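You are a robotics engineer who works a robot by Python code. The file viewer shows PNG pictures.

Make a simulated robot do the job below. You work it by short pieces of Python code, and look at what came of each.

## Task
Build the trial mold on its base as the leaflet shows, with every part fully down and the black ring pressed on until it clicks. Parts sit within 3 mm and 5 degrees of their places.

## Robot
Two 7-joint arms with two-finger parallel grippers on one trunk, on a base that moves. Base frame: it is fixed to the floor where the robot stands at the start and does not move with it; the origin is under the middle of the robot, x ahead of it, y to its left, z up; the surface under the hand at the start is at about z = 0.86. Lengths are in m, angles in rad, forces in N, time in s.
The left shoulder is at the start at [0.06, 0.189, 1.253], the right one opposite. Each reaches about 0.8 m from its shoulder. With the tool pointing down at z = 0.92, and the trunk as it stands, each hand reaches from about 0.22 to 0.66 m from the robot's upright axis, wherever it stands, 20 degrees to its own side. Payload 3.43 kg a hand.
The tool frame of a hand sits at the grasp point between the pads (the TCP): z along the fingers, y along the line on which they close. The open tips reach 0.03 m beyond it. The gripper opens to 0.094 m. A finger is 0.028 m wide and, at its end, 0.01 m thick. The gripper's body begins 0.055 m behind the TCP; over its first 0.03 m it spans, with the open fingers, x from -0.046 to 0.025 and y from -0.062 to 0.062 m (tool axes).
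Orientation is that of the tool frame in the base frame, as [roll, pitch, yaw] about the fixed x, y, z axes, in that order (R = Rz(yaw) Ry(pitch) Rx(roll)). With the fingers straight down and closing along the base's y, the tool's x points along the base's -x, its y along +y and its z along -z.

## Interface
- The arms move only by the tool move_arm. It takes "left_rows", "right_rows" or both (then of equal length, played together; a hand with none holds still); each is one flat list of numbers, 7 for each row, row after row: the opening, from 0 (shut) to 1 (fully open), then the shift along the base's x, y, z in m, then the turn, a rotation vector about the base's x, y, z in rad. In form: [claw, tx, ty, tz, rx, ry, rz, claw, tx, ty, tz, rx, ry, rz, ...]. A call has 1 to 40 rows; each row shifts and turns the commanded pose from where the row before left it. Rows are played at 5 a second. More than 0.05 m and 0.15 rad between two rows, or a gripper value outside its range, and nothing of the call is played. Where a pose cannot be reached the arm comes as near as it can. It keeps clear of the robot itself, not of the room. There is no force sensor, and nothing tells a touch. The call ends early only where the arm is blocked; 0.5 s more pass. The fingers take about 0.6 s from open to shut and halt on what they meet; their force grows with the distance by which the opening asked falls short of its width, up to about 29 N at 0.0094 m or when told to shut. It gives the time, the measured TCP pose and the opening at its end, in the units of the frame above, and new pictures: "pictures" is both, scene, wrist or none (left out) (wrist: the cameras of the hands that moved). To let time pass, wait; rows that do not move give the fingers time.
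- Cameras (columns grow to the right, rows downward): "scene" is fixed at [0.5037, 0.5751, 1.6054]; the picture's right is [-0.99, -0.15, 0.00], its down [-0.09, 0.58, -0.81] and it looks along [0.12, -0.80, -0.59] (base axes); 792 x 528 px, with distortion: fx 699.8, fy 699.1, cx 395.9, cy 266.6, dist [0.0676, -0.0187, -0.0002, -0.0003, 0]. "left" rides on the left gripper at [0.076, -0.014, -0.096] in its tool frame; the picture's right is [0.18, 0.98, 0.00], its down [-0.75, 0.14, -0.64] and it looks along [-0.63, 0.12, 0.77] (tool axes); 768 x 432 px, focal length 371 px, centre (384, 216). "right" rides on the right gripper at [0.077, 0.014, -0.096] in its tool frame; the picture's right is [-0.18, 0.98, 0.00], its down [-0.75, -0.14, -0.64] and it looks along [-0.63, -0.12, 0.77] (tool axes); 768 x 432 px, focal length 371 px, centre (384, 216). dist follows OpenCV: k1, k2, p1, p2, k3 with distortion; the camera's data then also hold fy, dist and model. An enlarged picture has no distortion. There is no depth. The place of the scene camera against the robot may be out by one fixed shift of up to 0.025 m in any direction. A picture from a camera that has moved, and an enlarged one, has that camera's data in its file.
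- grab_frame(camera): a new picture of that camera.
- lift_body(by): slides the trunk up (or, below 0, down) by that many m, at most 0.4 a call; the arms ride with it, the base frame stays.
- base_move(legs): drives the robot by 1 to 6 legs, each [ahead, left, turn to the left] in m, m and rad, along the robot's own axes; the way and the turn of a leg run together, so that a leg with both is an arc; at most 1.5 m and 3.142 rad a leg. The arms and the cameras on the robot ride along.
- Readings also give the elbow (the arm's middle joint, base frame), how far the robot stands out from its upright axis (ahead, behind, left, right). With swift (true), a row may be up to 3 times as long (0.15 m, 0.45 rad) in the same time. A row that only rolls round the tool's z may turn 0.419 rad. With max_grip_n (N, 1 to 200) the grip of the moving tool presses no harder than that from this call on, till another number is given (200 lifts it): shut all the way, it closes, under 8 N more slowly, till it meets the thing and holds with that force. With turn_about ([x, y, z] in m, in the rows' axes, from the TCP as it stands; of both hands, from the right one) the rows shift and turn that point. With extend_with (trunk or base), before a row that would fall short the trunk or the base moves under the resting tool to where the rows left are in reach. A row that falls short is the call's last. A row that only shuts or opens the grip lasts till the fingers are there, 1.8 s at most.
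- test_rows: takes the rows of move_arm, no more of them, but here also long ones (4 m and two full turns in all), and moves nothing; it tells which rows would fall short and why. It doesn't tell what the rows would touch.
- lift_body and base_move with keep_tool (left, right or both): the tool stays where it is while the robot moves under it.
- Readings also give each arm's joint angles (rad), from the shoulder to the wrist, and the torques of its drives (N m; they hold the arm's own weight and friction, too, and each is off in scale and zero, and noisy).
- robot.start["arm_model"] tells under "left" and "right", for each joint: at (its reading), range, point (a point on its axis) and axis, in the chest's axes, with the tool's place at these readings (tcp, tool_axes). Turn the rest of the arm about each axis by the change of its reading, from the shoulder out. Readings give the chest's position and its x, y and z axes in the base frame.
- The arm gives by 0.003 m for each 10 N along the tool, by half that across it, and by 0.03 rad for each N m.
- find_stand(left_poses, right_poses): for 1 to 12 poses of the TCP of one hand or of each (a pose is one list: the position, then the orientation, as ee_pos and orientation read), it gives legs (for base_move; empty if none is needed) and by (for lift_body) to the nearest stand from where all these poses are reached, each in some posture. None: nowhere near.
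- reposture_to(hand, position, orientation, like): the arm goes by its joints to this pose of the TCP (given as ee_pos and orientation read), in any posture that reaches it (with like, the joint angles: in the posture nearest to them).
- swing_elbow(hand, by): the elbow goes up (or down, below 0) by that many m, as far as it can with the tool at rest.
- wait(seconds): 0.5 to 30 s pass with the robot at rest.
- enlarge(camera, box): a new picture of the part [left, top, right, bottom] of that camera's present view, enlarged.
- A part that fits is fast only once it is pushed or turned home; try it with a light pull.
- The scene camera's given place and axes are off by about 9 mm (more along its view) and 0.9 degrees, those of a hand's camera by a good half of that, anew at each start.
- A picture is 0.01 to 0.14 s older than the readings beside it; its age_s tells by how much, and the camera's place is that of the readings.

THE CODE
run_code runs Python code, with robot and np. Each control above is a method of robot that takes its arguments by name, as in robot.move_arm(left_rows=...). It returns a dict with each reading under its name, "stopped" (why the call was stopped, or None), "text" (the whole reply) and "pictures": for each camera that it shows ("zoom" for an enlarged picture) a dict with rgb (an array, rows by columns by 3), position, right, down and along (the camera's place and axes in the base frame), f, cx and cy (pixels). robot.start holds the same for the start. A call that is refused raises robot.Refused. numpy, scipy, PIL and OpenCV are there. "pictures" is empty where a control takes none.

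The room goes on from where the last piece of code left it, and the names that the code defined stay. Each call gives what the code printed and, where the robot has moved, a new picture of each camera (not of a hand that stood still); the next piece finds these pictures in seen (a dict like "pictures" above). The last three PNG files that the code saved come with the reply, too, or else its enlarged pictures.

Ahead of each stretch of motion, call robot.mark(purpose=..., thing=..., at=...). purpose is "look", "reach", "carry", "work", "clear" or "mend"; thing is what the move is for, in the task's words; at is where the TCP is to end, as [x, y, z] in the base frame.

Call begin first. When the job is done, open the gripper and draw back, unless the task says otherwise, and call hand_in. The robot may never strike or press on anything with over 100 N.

Request:
begin()

```text
The code runs in /workdir/runs/start0.
time: 0.0
left_ee_pos: [0.3655, 0.1935, 1.0862]
left_orientation: [3.139, 0.0, 3.141]
left_finger_gap: 0.0941
left_joint angles: [0.017, 0.197, 0.428, 2.053, 0.0, 0.466, -0.017]
left_joint torques: [0.04, -7.2, -6.78, -3.32, 0.13, 0.05, -0.05]
left_elbow: [0.2124, 0.1872, 1.516]
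right_ee_pos: [0.2378, -0.4979, 1.0863]
right_orientation: [3.14, -0.003, 3.14]
right_finger_gap: 0.0941
right_joint angles: [1.051, 0.344, 0.351, 1.876, 0.0, 0.571, -1.051]
right_joint torques: [-0.35, -14.51, -7.55, -2.77, -0.06, 0.04, -0.09]
right_elbow: [0.1464, -0.3468, 1.5023]
trunk travel left (down, up): [-0.825, 0.165]
robot x, y, heading: [-0.0032, 0.0003, 0.001]
stands out: [0.411, 0.23, 0.255, 0.562]
chest position: [0.0003, -0.0008, 1.2523]
chest axes: [[1.0, 0.0, -0.0009], [0.0, 1.0, 0.0009], [0.0009, -0.0009, 1.0]]
at 0 s; pictures: scene, right, left
```

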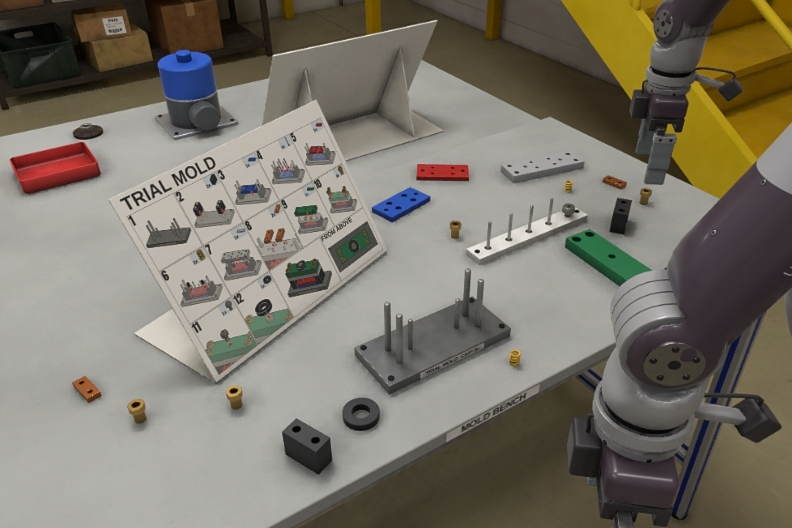

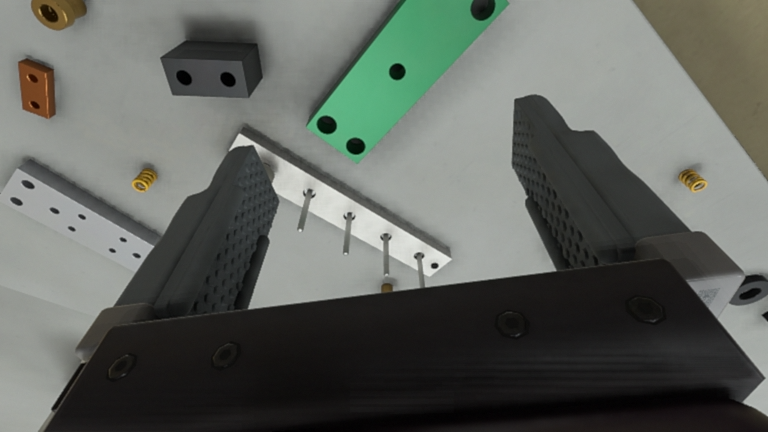

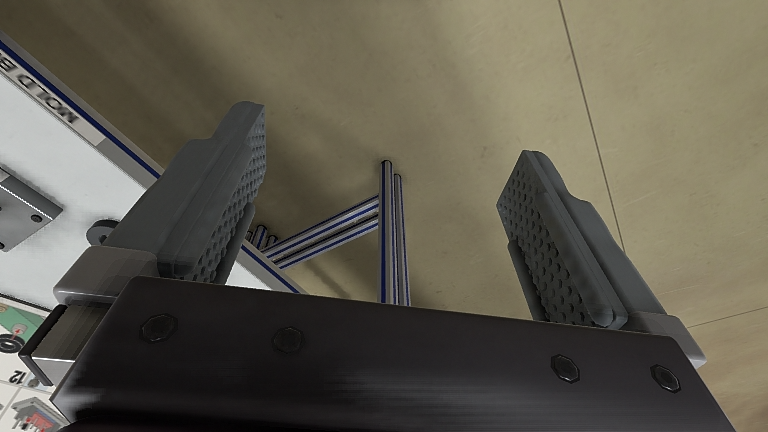

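```python
import os, json
from PIL import Image
print(robot.start.keys())
print(robot.start['arm_model'])
for k,v in robot.start['pictures'].items():
    print(k,{a:b for a,b in v.items() if a!='rgb'})
def zoom(cam,box,name):
    r=robot.enlarge(camera=cam,box=box)
    p=r['pictures']['zoom']
    Image.fromarray(p['rgb']).save(name)
    return p
p=zoom('scene',[100,90,400,390],'z1.png'); print(p['rgb'].shape,{a:b for a,b in p.items() if a!='rgb'})
p=zoom('scene',[120,170,252,260],'z2.png')
p=zoom('scene',[220,110,352,210],'z3.png')
```

```text
dict_keys(['stopped', 'text', 'time', 'left_ee_pos', 'left_orientation', 'left_finger_gap', 'left_joint angles', 'left_joint torques', 'left_elbow', 'right_ee_pos', 'right_orientation', 'right_finger_gap', 'right_joint angles', 'right_joint torques', 'right_elbow', 'trunk travel left (down, up)', 'robot x, y, heading', 'stands out', 'chest position', 'chest axes', 'pictures', 'arm_model'])
{'left': {'at': [0.01728, 0.19757, 0.42691, 2.05181, -0.00017, 0.4653, -0.01728], 'range': [[-2.25147, 2.25147], [-0.31416, 2.70526], [-0.45379, 1.65806], [0.03491, 2.56563], [-2.86234, 2.86234], [-2.00713, 0.95993], [-3.00197, 3.00197]], 'point': [[0.059, 0.1899, -0.0997], [0.0589, 0.1899, 0.0003], [0.0899, 0.1906, 0.156], [0.2107, 0.1928, 0.2646], [0.2806, 0.194, 0.2029], [0.3633, 0.1952, 0.0386], [0.3633, 0.1952, -0.0314]], 'axis': [[-0.0009, 0.0009, 1.0], [-0.0173, 0.9999, -0.0009], [-0.0173, 0.9999, -0.0009], [-0.0173, 0.9999, -0.0009], [-0.4495, -0.007, 0.8932], [-0.0172, 0.9999, -0.0009], [-0.001, 0.0008, 1.0]], 'slides': [False, False, False, False, False, False, False], 'tcp': [0.3635, 0.1951, -0.1664], 'tool_axes': [[-1.0, 0.0, -0.001], [0.0, 1.0, -0.0008], [0.001, -0.0008, -1.0]]}, 'right': {'at': [1.04999, 0.34453, 0.35081, 1.87536,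 -0.00017, 0.5709, -1.04999], 'range': [[-2.25147, 2.25147], [-0.31416, 2.70526], [-0.45379, 1.65806], [0.03491, 2.56563], [-2.86234, 2.86234], [-2.00713, 0.95993], [-3.00197, 3.00197]], 'point': [[0.059, -0.1878, -0.0994], [0.0589, -0.1877, 0.0006], [0.0854, -0.2341, 0.1501], [0.1492, -0.3453, 0.25], [0.187, -0.4113, 0.196], [0.2366, -0.4976, 0.0413], [0.2367, -0.4977, -0.0287]], 'axis': [[0.0009, -0.0009, -1.0], [0.8674, 0.4976, 0.0003], [0.8674, 0.4976, 0.0003], [0.8674, 0.4976, 0.0003], [0.2696, -0.4694, -0.8408], [0.8673, 0.4977, 0.0003], [0.0008, -0.0008, -1.0]], 'slides': [False, False, False, False, False, False, False], 'tcp': [0.2368, -0.4978, -0.1637], 'tool_axes': [[-1.0, -0.0001, -0.0008], [-0.0001, 1.0, -0.0008], [0.0008, -0.0008, -1.0]]}}
scene {'position': array([0.5037, 0.5751, 1.6054]), 'right': array([-0.988 , -0.1542,  0.    ]), 'down': array([-0.0913,  0.585 , -0.8059]), 'along': array([ 0.1243, -0.7963, -0.592 ]), 'f': 699.8, 'cx': 395.9, 'cy': 266.6, 'fy': 699.1, 'dist': array([ 0.0676, -0.0187, -0.0002, -0.0003,  0.    ]), 'model': 'radial', 'age_s': 0.057}
right {'position': array([ 0.1623, -0.4866,  1.1833]), 'right': array([0.1838, 0.9829, 0.0023]), 'down': array([ 0.754 , -0.1425,  0.6413]), 'along': array([ 0.6307, -0.1161, -0.7673]), 'f': 371.3, 'cx': 384.0, 'cy': 216.0, 'age_s': 0.029}
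left {'position': array([0.2896, 0.1786, 1.182 ]), 'right': array([-1.835e-01,  9.830e-01,  6.000e-04]), 'down': array([0.7546, 0.1404, 0.641 ]), 'along': array([ 0.63  ,  0.1181, -0.7675]), 'f': 371.3, 'cx': 384.0, 'cy': 216.0, 'age_s': 0.045}
(524, 792, 3) {'position': array([0.5037, 0.5751, 1.6054]), 'right': array([-0.988 , -0.1542,  0.    ]), 'down': array([-0.0913,  0.585 , -0.8059]), 'along': array([ 0.1243, -0.7963, -0.592 ]), 'f': 1224.9, 'cx': 648.2, 'cy': 307.9, 'age_s': 0.057}
at 0 s; pictures: z1.png, z2.png, z3.png
```

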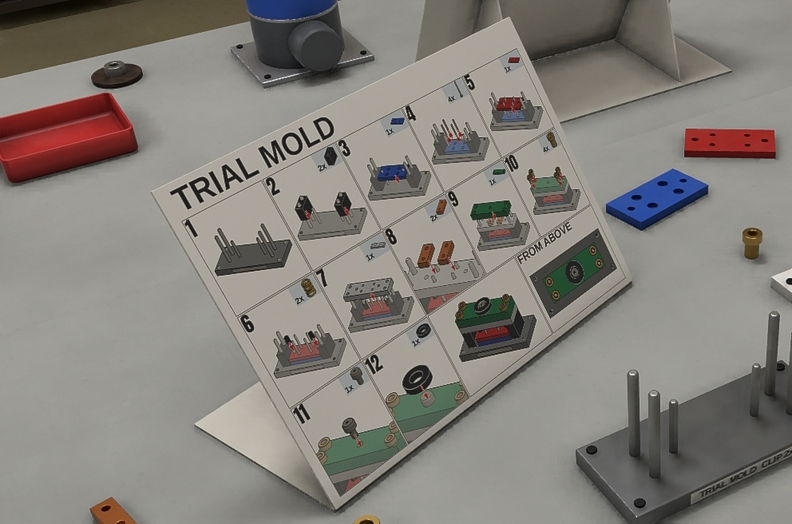

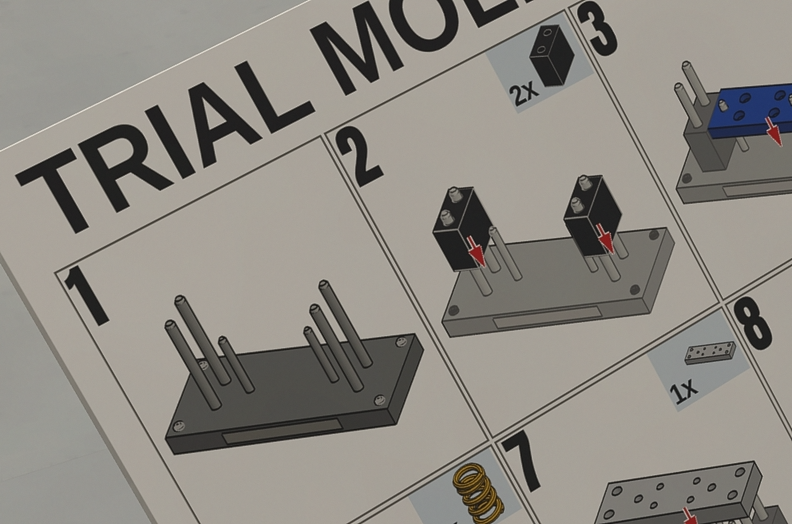

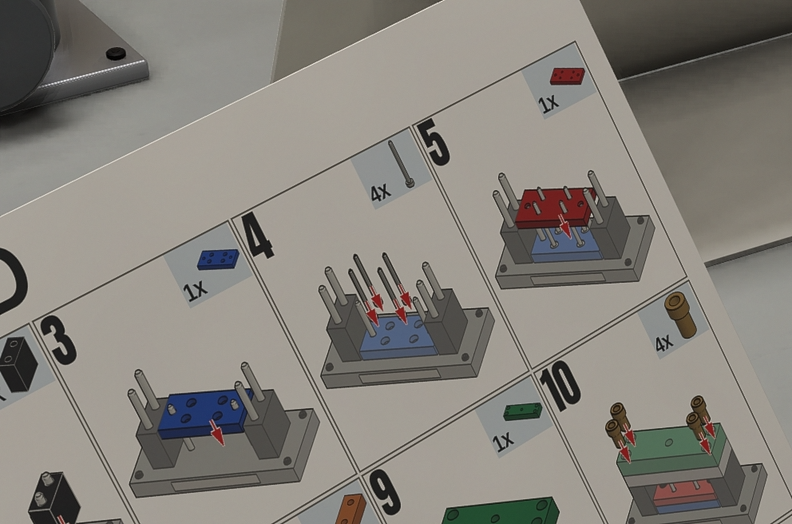

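```python
import cv2
S=robot.start['pictures']['scene']
def K(p): return np.array([[p['f'],0,p['cx']],[0,p.get('fy',p['f']),p['cy']],[0,0,1.]])
def Rc(p): return np.array([p['right'],p['down'],p['along']])
# mosaic of scene cam at 6x in undistorted coordinates
def mosaic(x0,y0,x1,y1,sc=6):
    W,H=int((x1-x0)*sc),int((y1-y0)*sc)
    out=np.zeros((H,W,3),np.uint8)
    f=S['f']*sc; cx=(S['cx']-x0)*sc; cy=(S['cy']-y0)*sc
    Km=np.array([[f,0,cx],[0,f,cy],[0,0,1]])
    for yy in np.arange(y0,y1,76):
        for xx in np.arange(x0,x1,118):
            xa=min(max(xx-7,0),792-132); ya=min(max(yy-6,0),528-88)
            p=robot.enlarge(camera='scene',box=[float(xa),float(ya),float(xa+132),float(ya+88)])['pictures']['zoom']
            Hm=Km@np.linalg.inv(K(p))
            w=cv2.warpPerspective(p['rgb'],Hm,(W,H),flags=cv2.INTER_CUBIC)
            m=cv2.warpPerspective(np.ones(p['rgb'].shape[:2],np.uint8),Hm,(W,H),flags=cv2.INTER_NEAREST)
            m=cv2.erode(m,np.ones((5,5),np.uint8))
            out[m>0]=w[m>0]
    d=dict(rgb=out,position=S['position'],right=S['right'],down=S['down'],along=S['along'],f=f,cx=cx,cy=cy)
    return d
M=mosaic(0,0,792,528)
Image.fromarray(M['rgb']).save('mosaic0.png')
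print(M['rgb'].shape)
src=np.float32([[111,199],[317,101],[386,251],[217,380]])
# undistort
u=cv2.undistortPoints(src.reshape(-1,1,2),K(S),S['dist'],P=K(M)).reshape(-1,2)
Hh=cv2.getPerspectiveTransform(u.astype(np.float32),np.float32([[0,0],[2100,0],[2100,1500],[0,1500]]))
L=cv2.warpPerspective(M['rgb'],Hh,(2100,1500),flags=cv2.INTER_CUBIC)
Image.fromarray(L).save('leaf.png')
```

```text
(3168, 4752, 3)
at 0 s; pictures: none, as the robot has not moved
```

View /workdir/runs/start0/leaf.png

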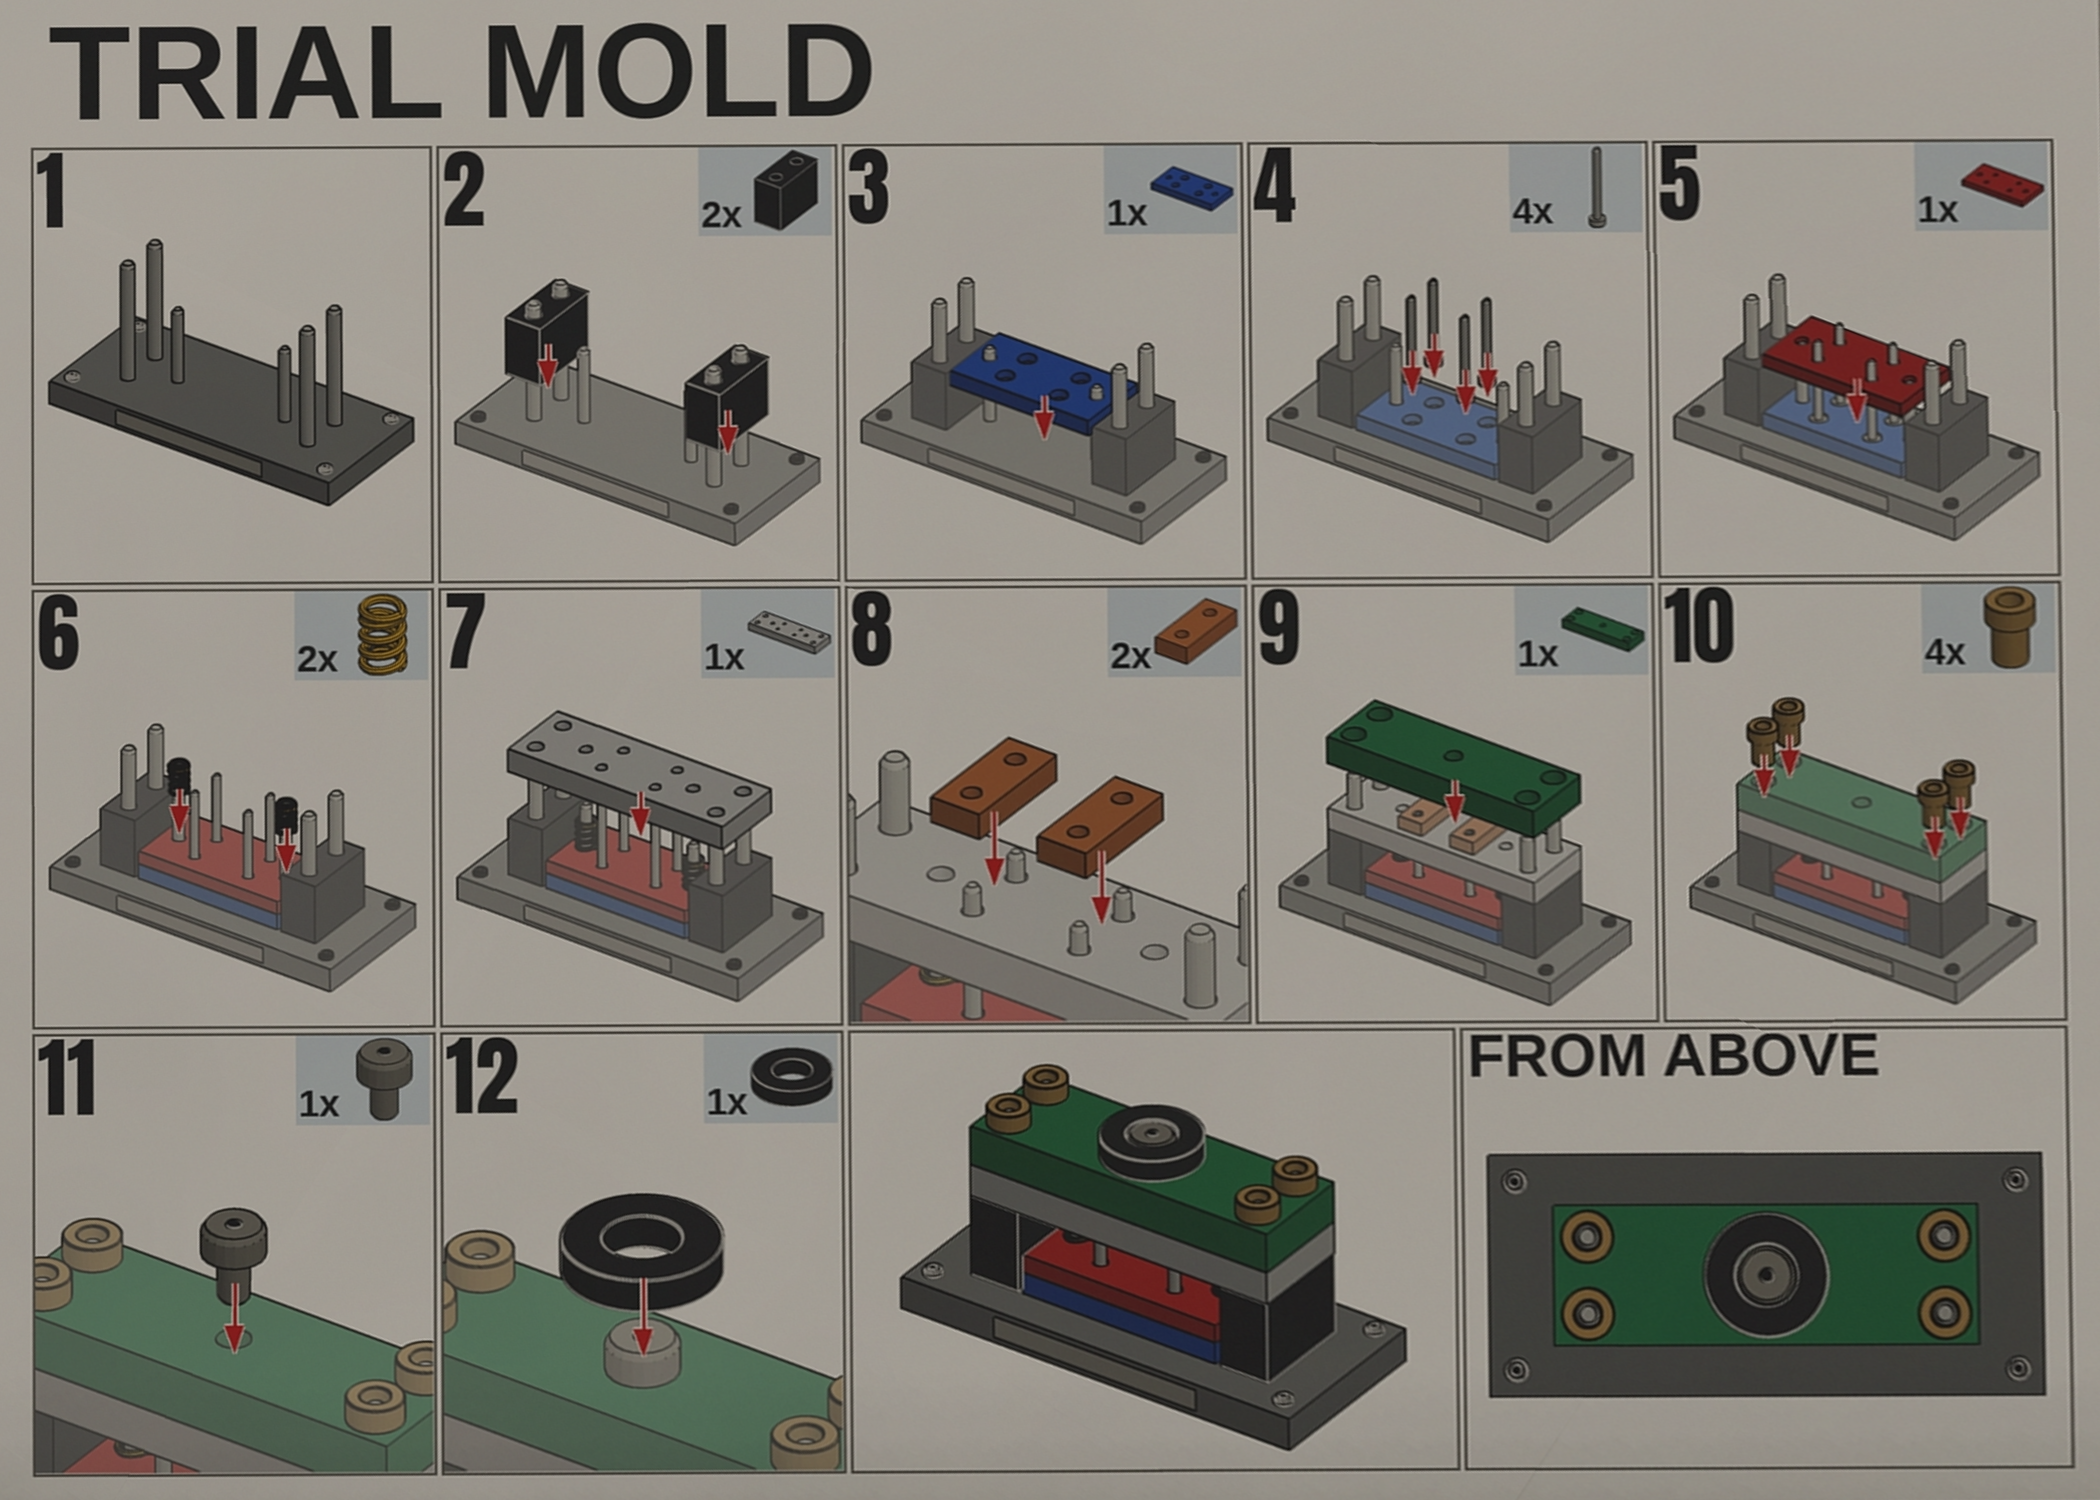

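```python
def crop(P,box,name,sc=1):
    im=P['rgb'][box[1]:box[3],box[0]:box[2]]
    if sc!=1: im=cv2.resize(im,None,fx=sc,fy=sc,interpolation=cv2.INTER_CUBIC)
    Image.fromarray(im).save(name)
crop(M,[2150,800,4100,1800],'a.png')
crop(M,[1600,1500,3400,2900],'b.png')
crop(M,[350,2100,2400,2900],'c.png')
```

```text
at 0 s; pictures: a.png, b.png
```

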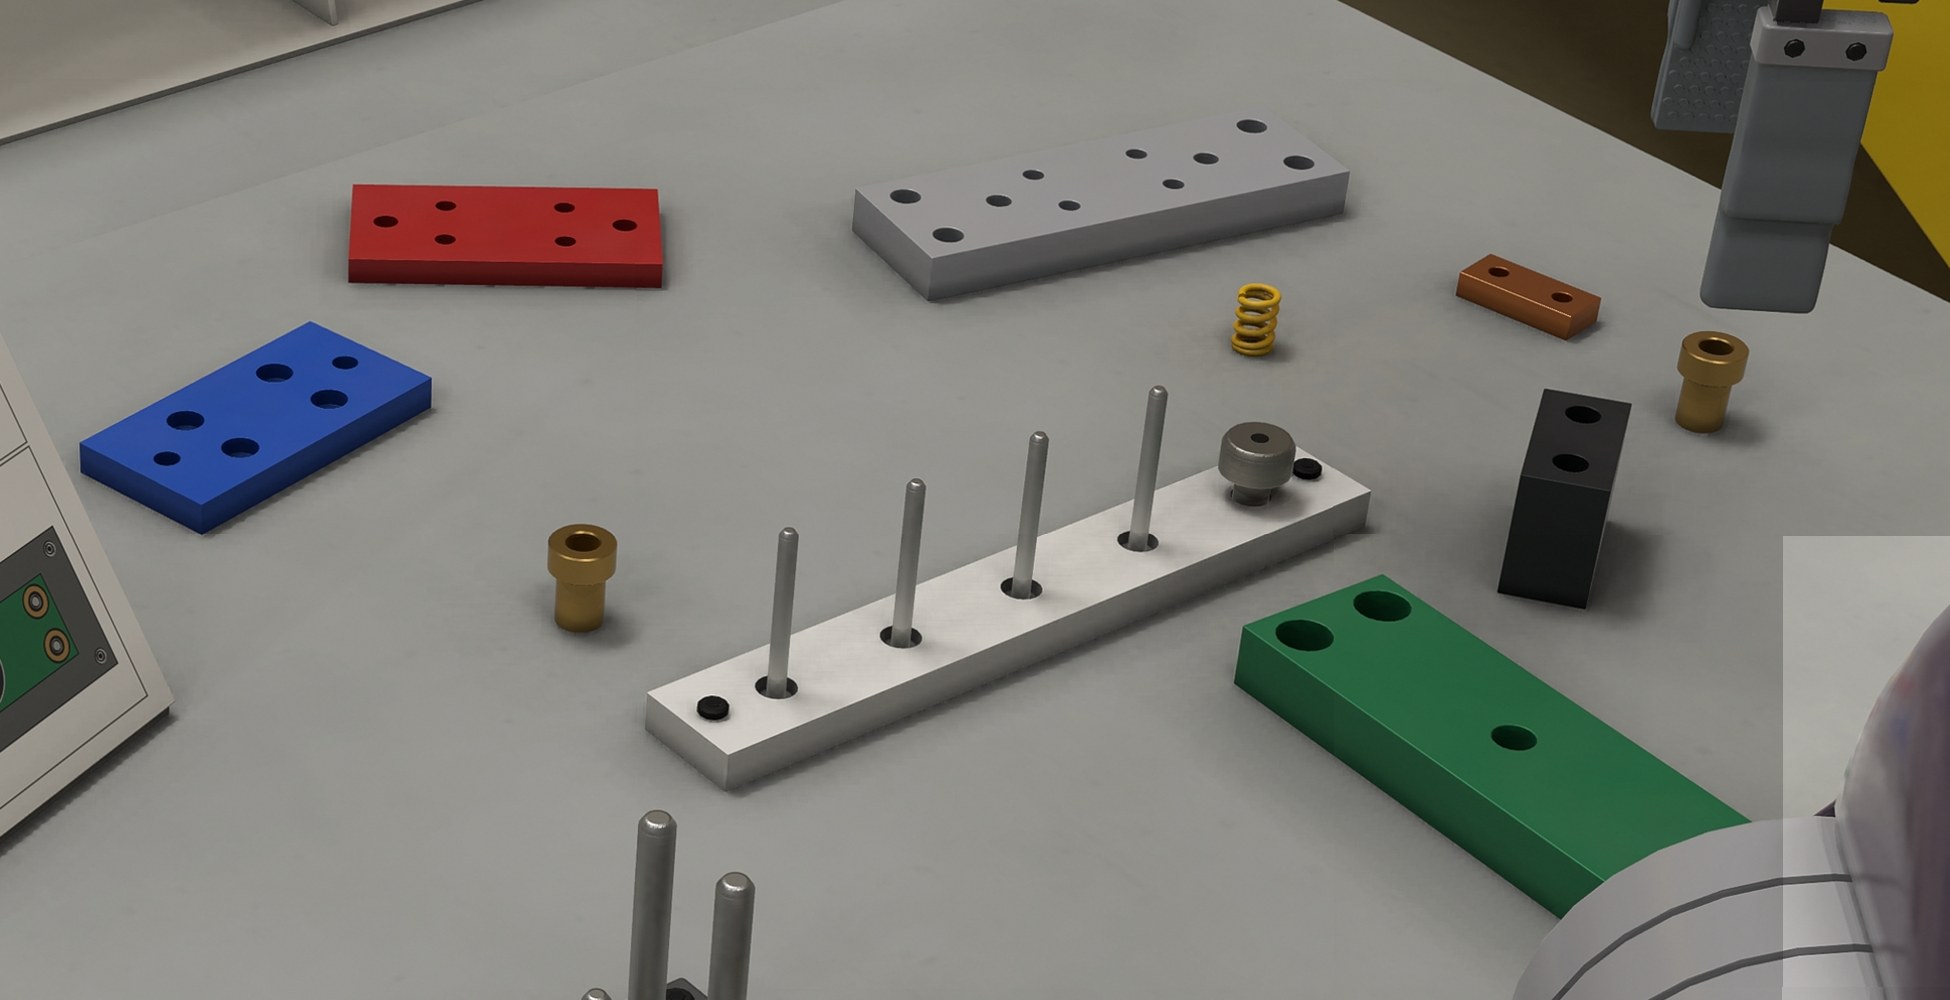

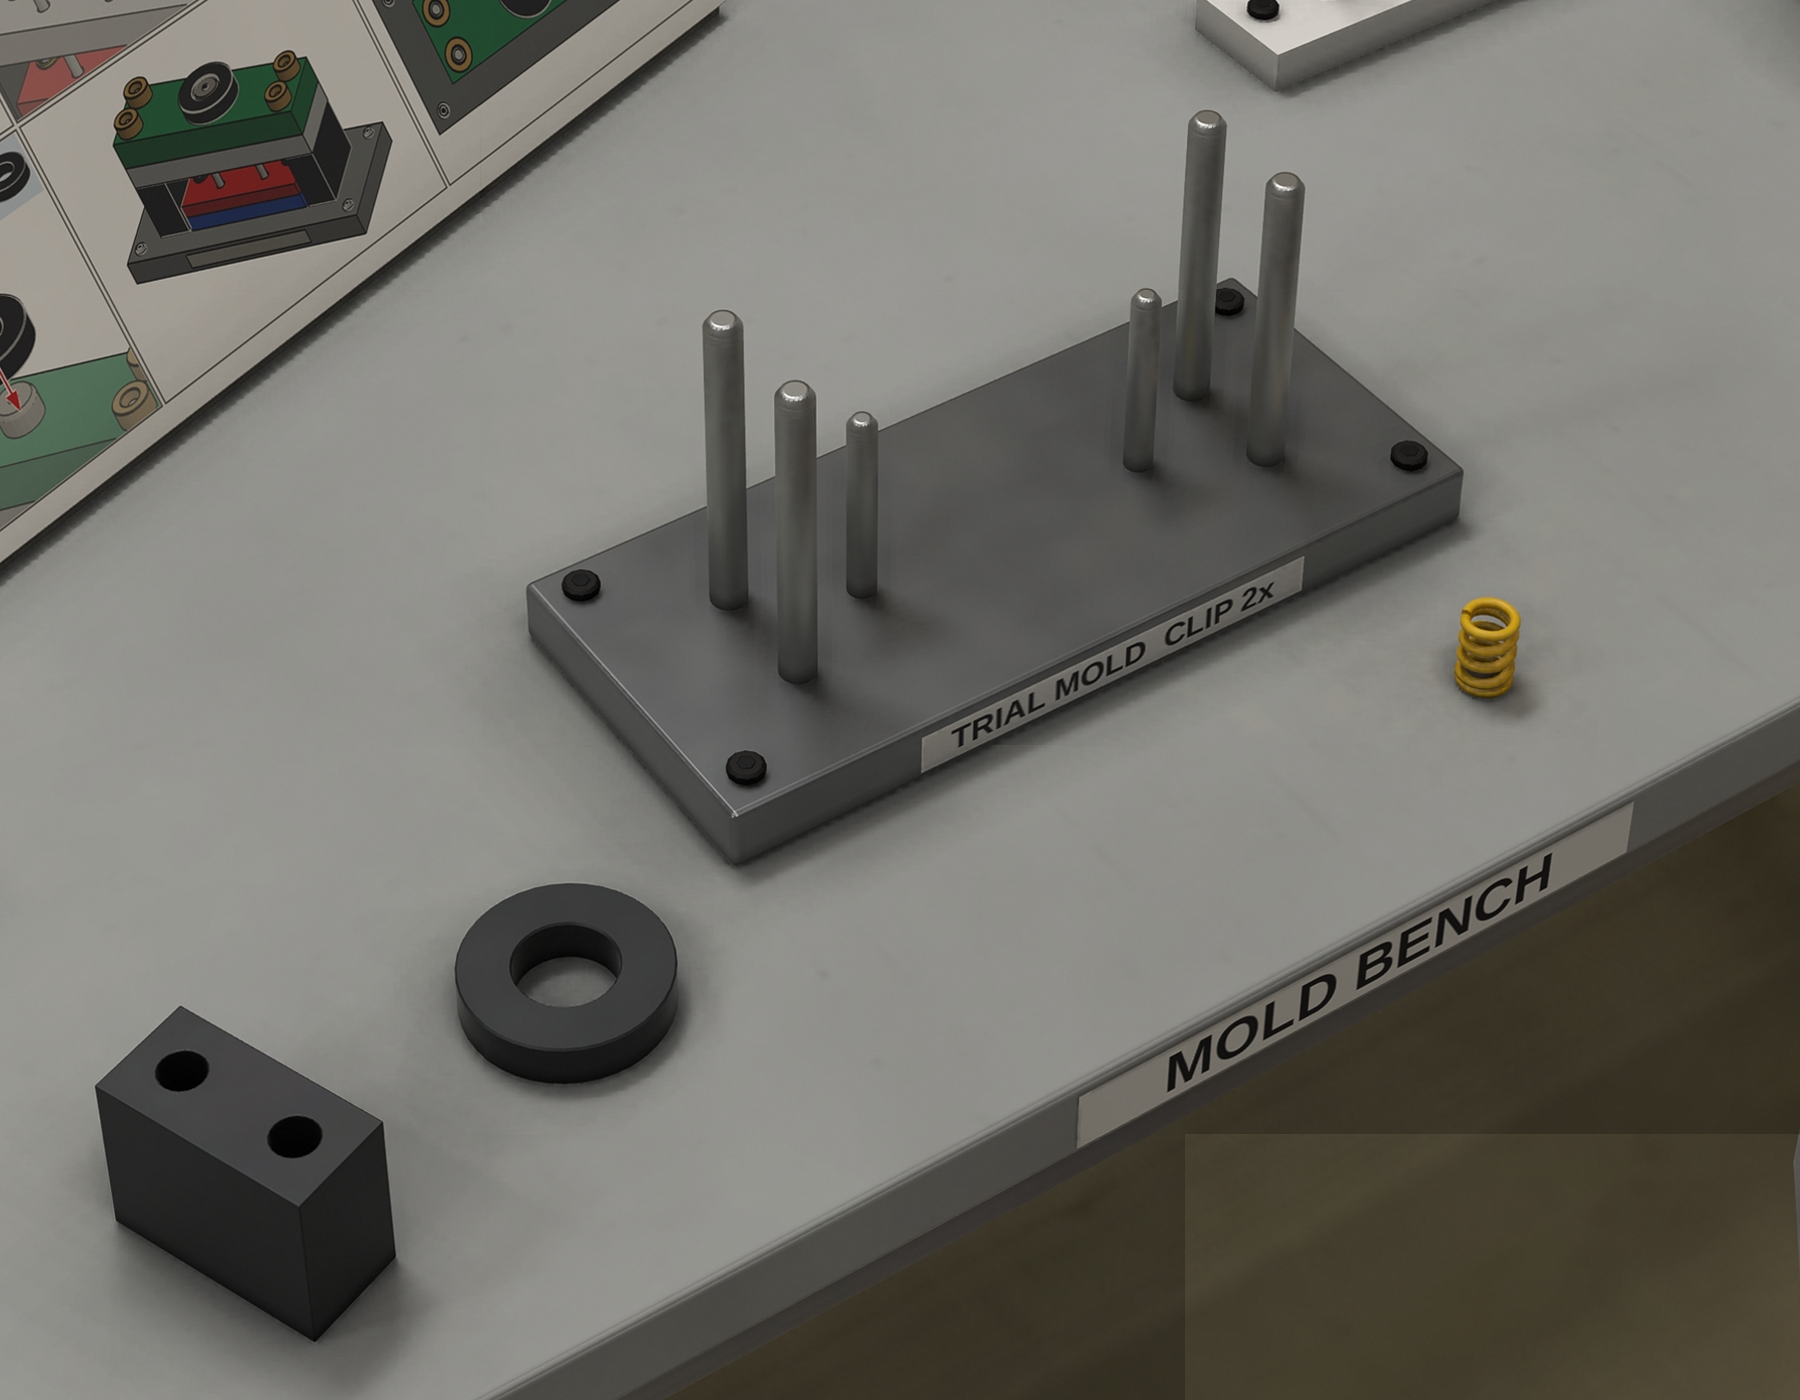

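View /workdir/runs/start0/a.png

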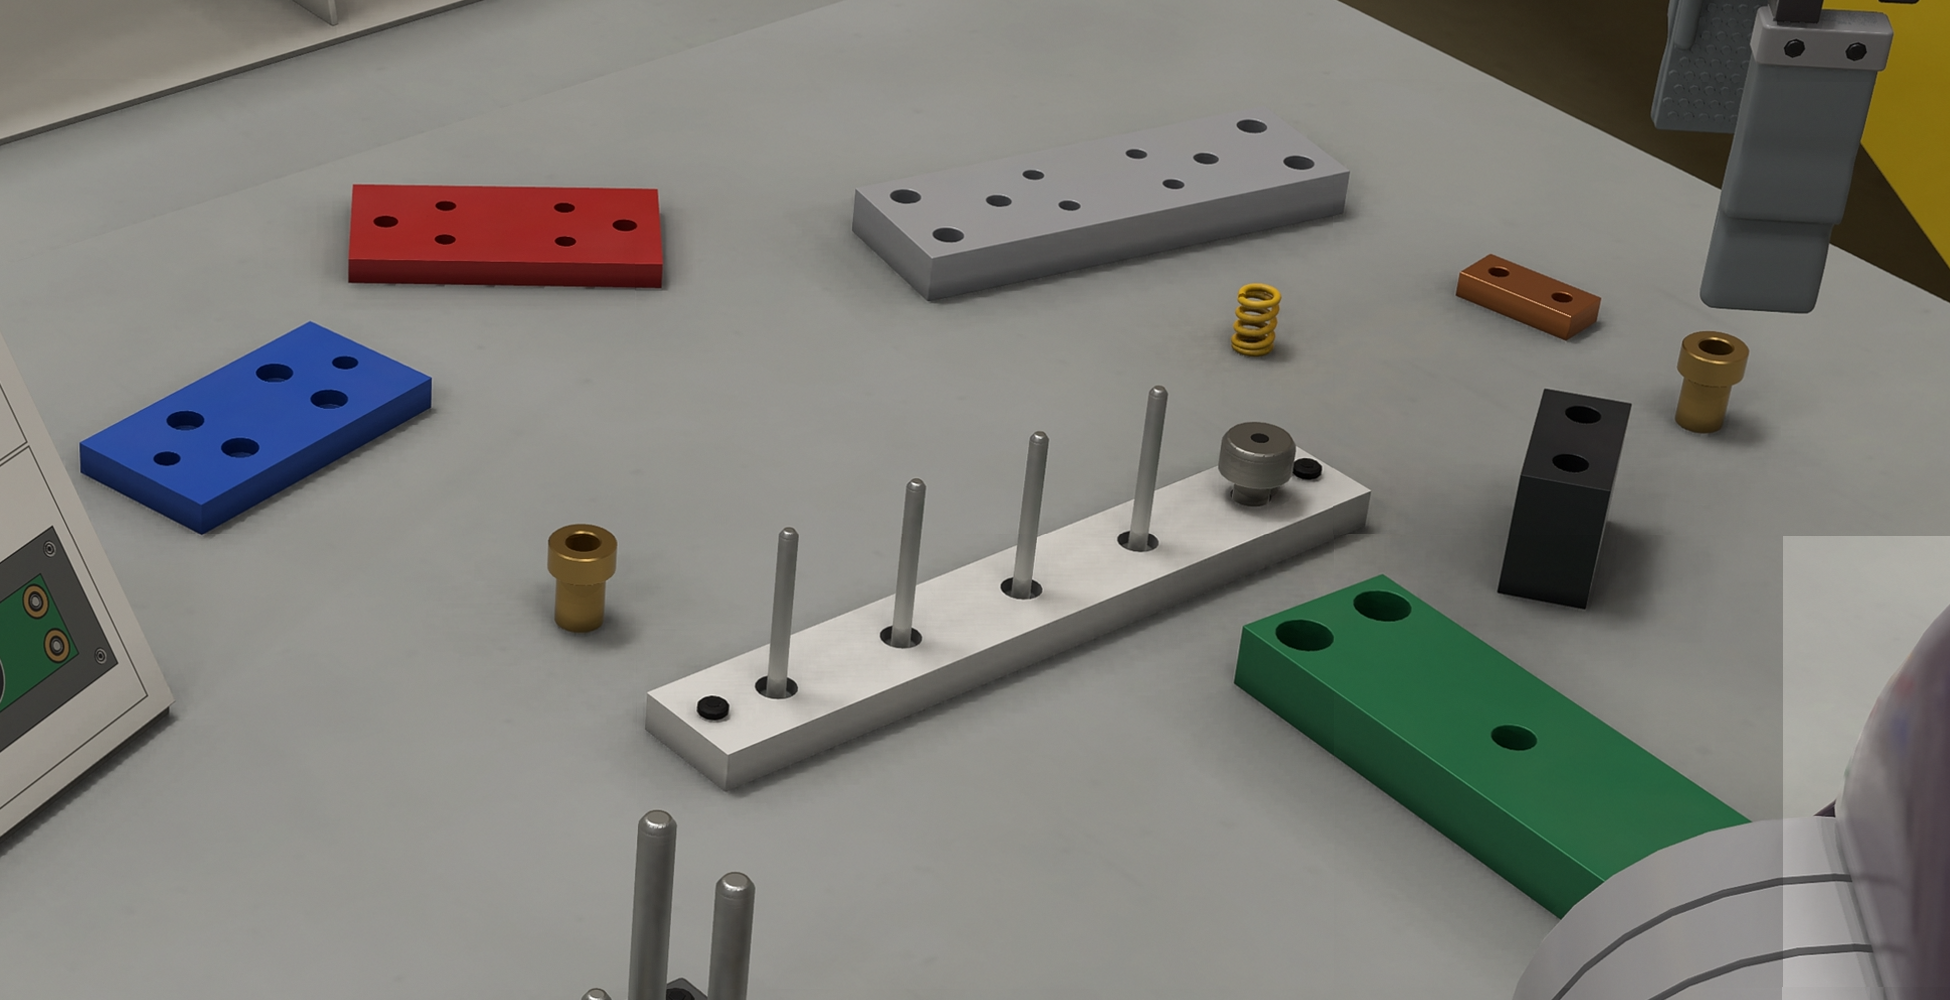

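View /workdir/runs/start0/b.png

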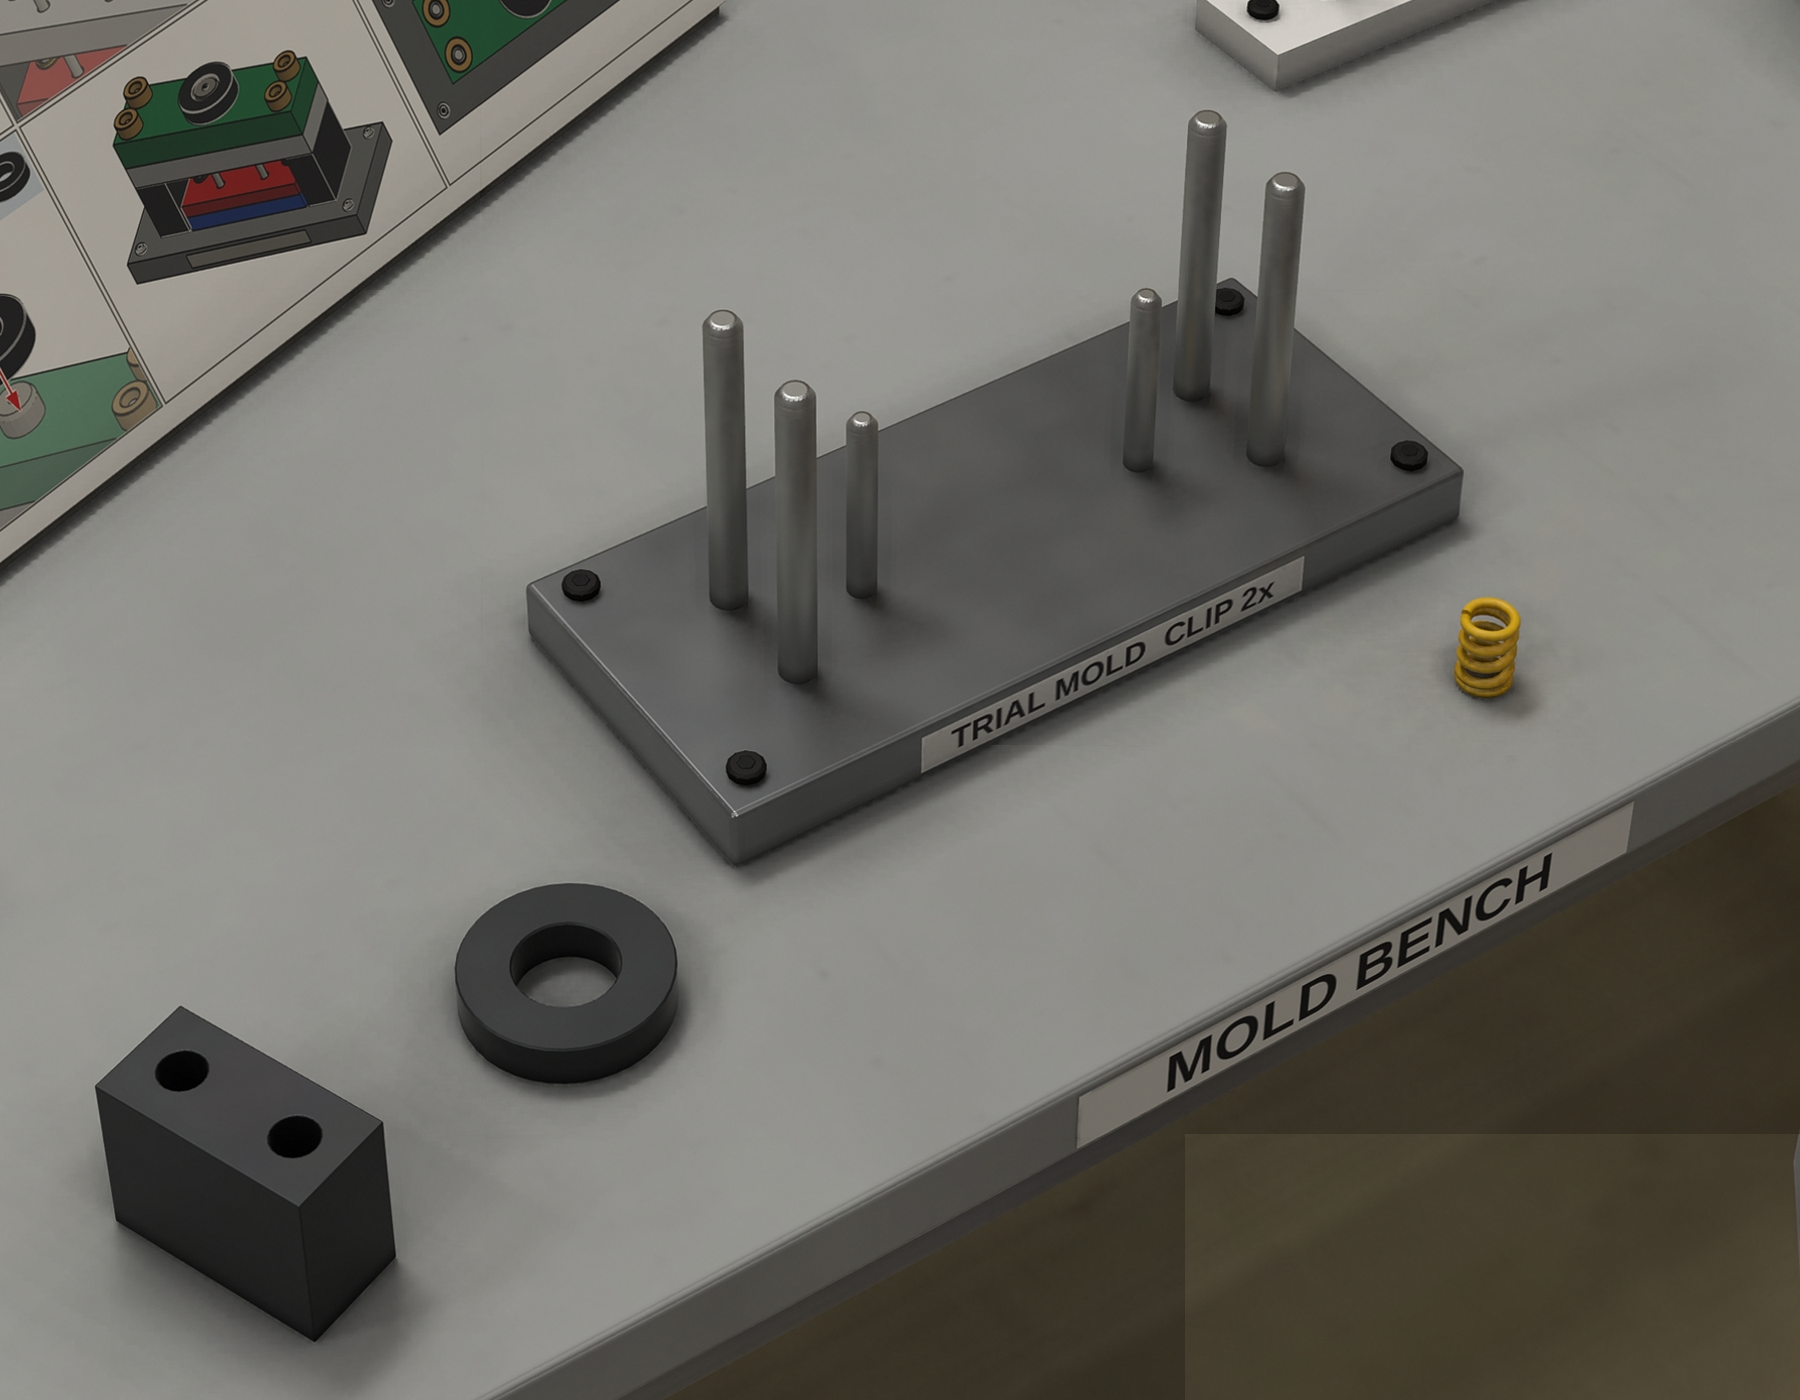

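View /workdir/runs/start0/c.png

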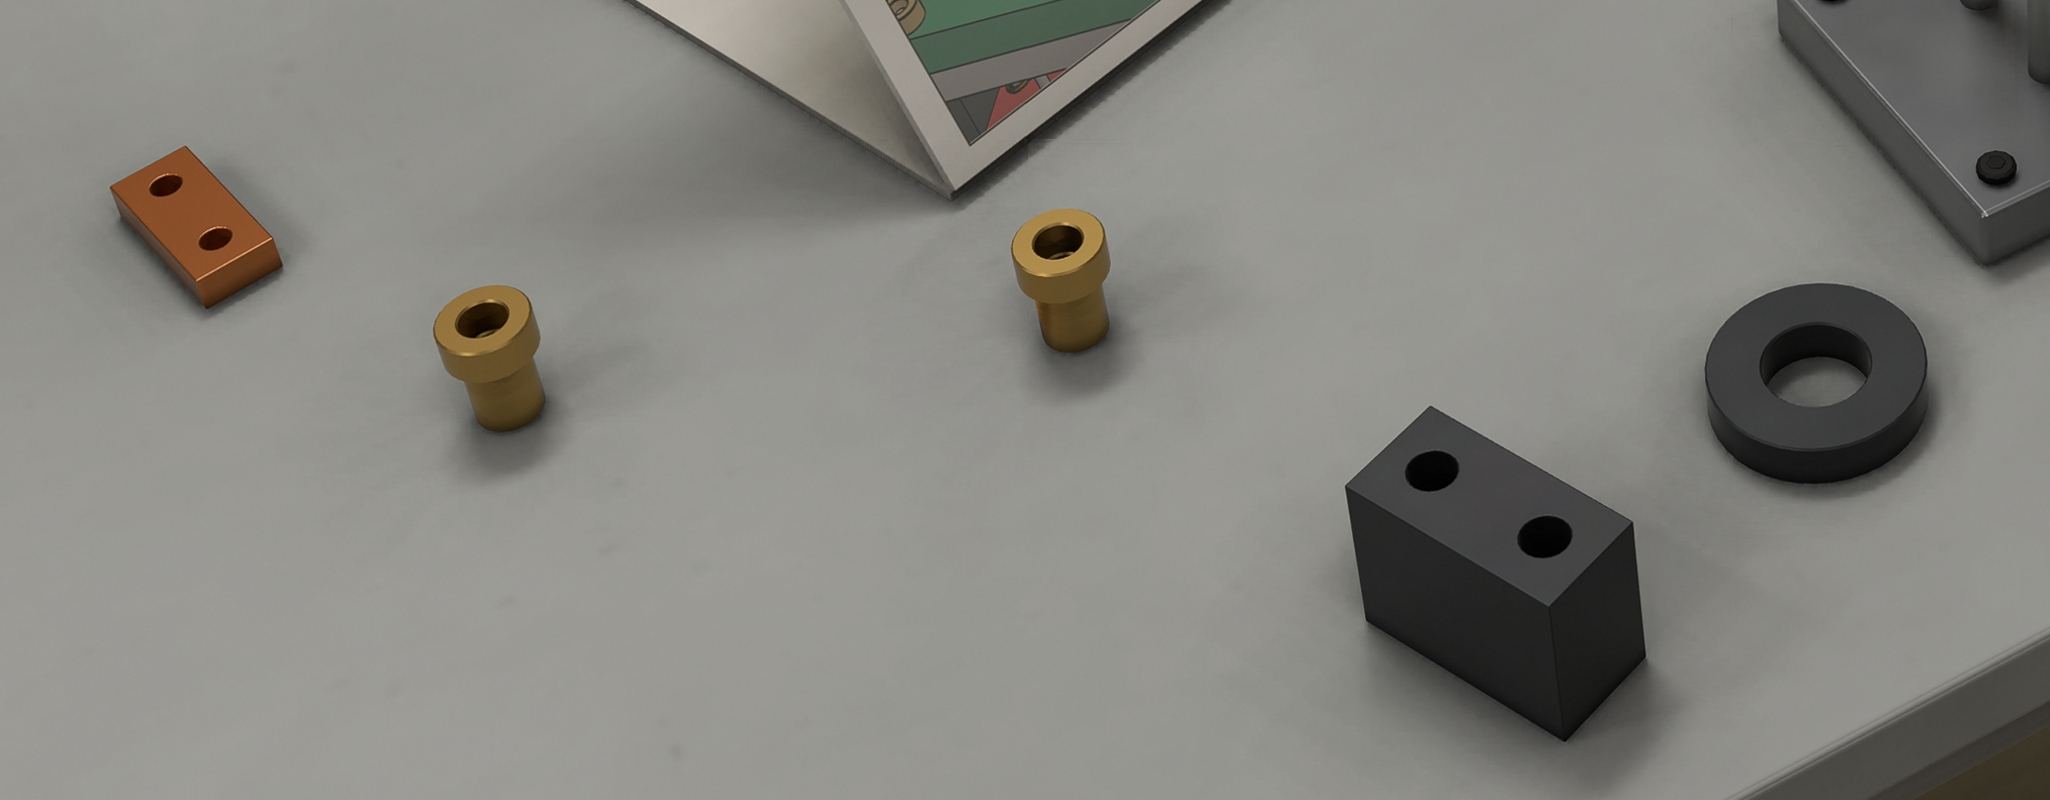

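```python
def ray(P,u,v):
    d=Rc(P).T@np.array([(u-P['cx'])/P['f'],(v-P['cy'])/P['f'],1.]); return d/np.linalg.norm(d)
def bp(P,u,v,z):
    d=ray(P,u,v); return P['position']+d*(z-P['position'][2])/d[2]
def proj(P,X):
    X=np.atleast_2d(X); c=(X-P['position'])@Rc(P).T
    return np.c_[P['f']*c[:,0]/c[:,2]+P['cx'],P['f']*c[:,1]/c[:,2]+P['cy']]
def topview(P,x0,x1,y0,y1,z,res):
    # image up = +x, image left=+y
    xs=np.arange(x1,x0,-res); ys=np.arange(y1,y0,-res)
    Y,X=np.meshgrid(ys,xs)
    uv=proj(P,np.c_[X.ravel(),Y.ravel(),np.full(X.size,z)]).astype(np.float32)
    return cv2.remap(P['rgb'],uv[:,0].reshape(X.shape),uv[:,1].reshape(X.shape),cv2.INTER_LINEAR)
T=topview(M,-0.1,1.2,-1.1,0.4,0.86,0.001)
for x in np.arange(0,1.2,0.1):
    r=int((1.2-x)*1000); cv2.line(T,(0,r),(1500,r),(0,255,255),1); cv2.putText(T,'%.1f'%x,(5,r-3),0,0.6,(0,255,255),2)
for y in np.arange(-1.0,0.4,0.1):
    c=int((0.4-y)*1000); cv2.line(T,(c,0),(c,1300),(0,255,255),1); cv2.putText(T,'%.1f'%y,(c+3,20),0,0.6,(0,255,255),2)
Image.fromarray(T).save('top.png')
```

```text
at 0 s; pictures: top.png
```

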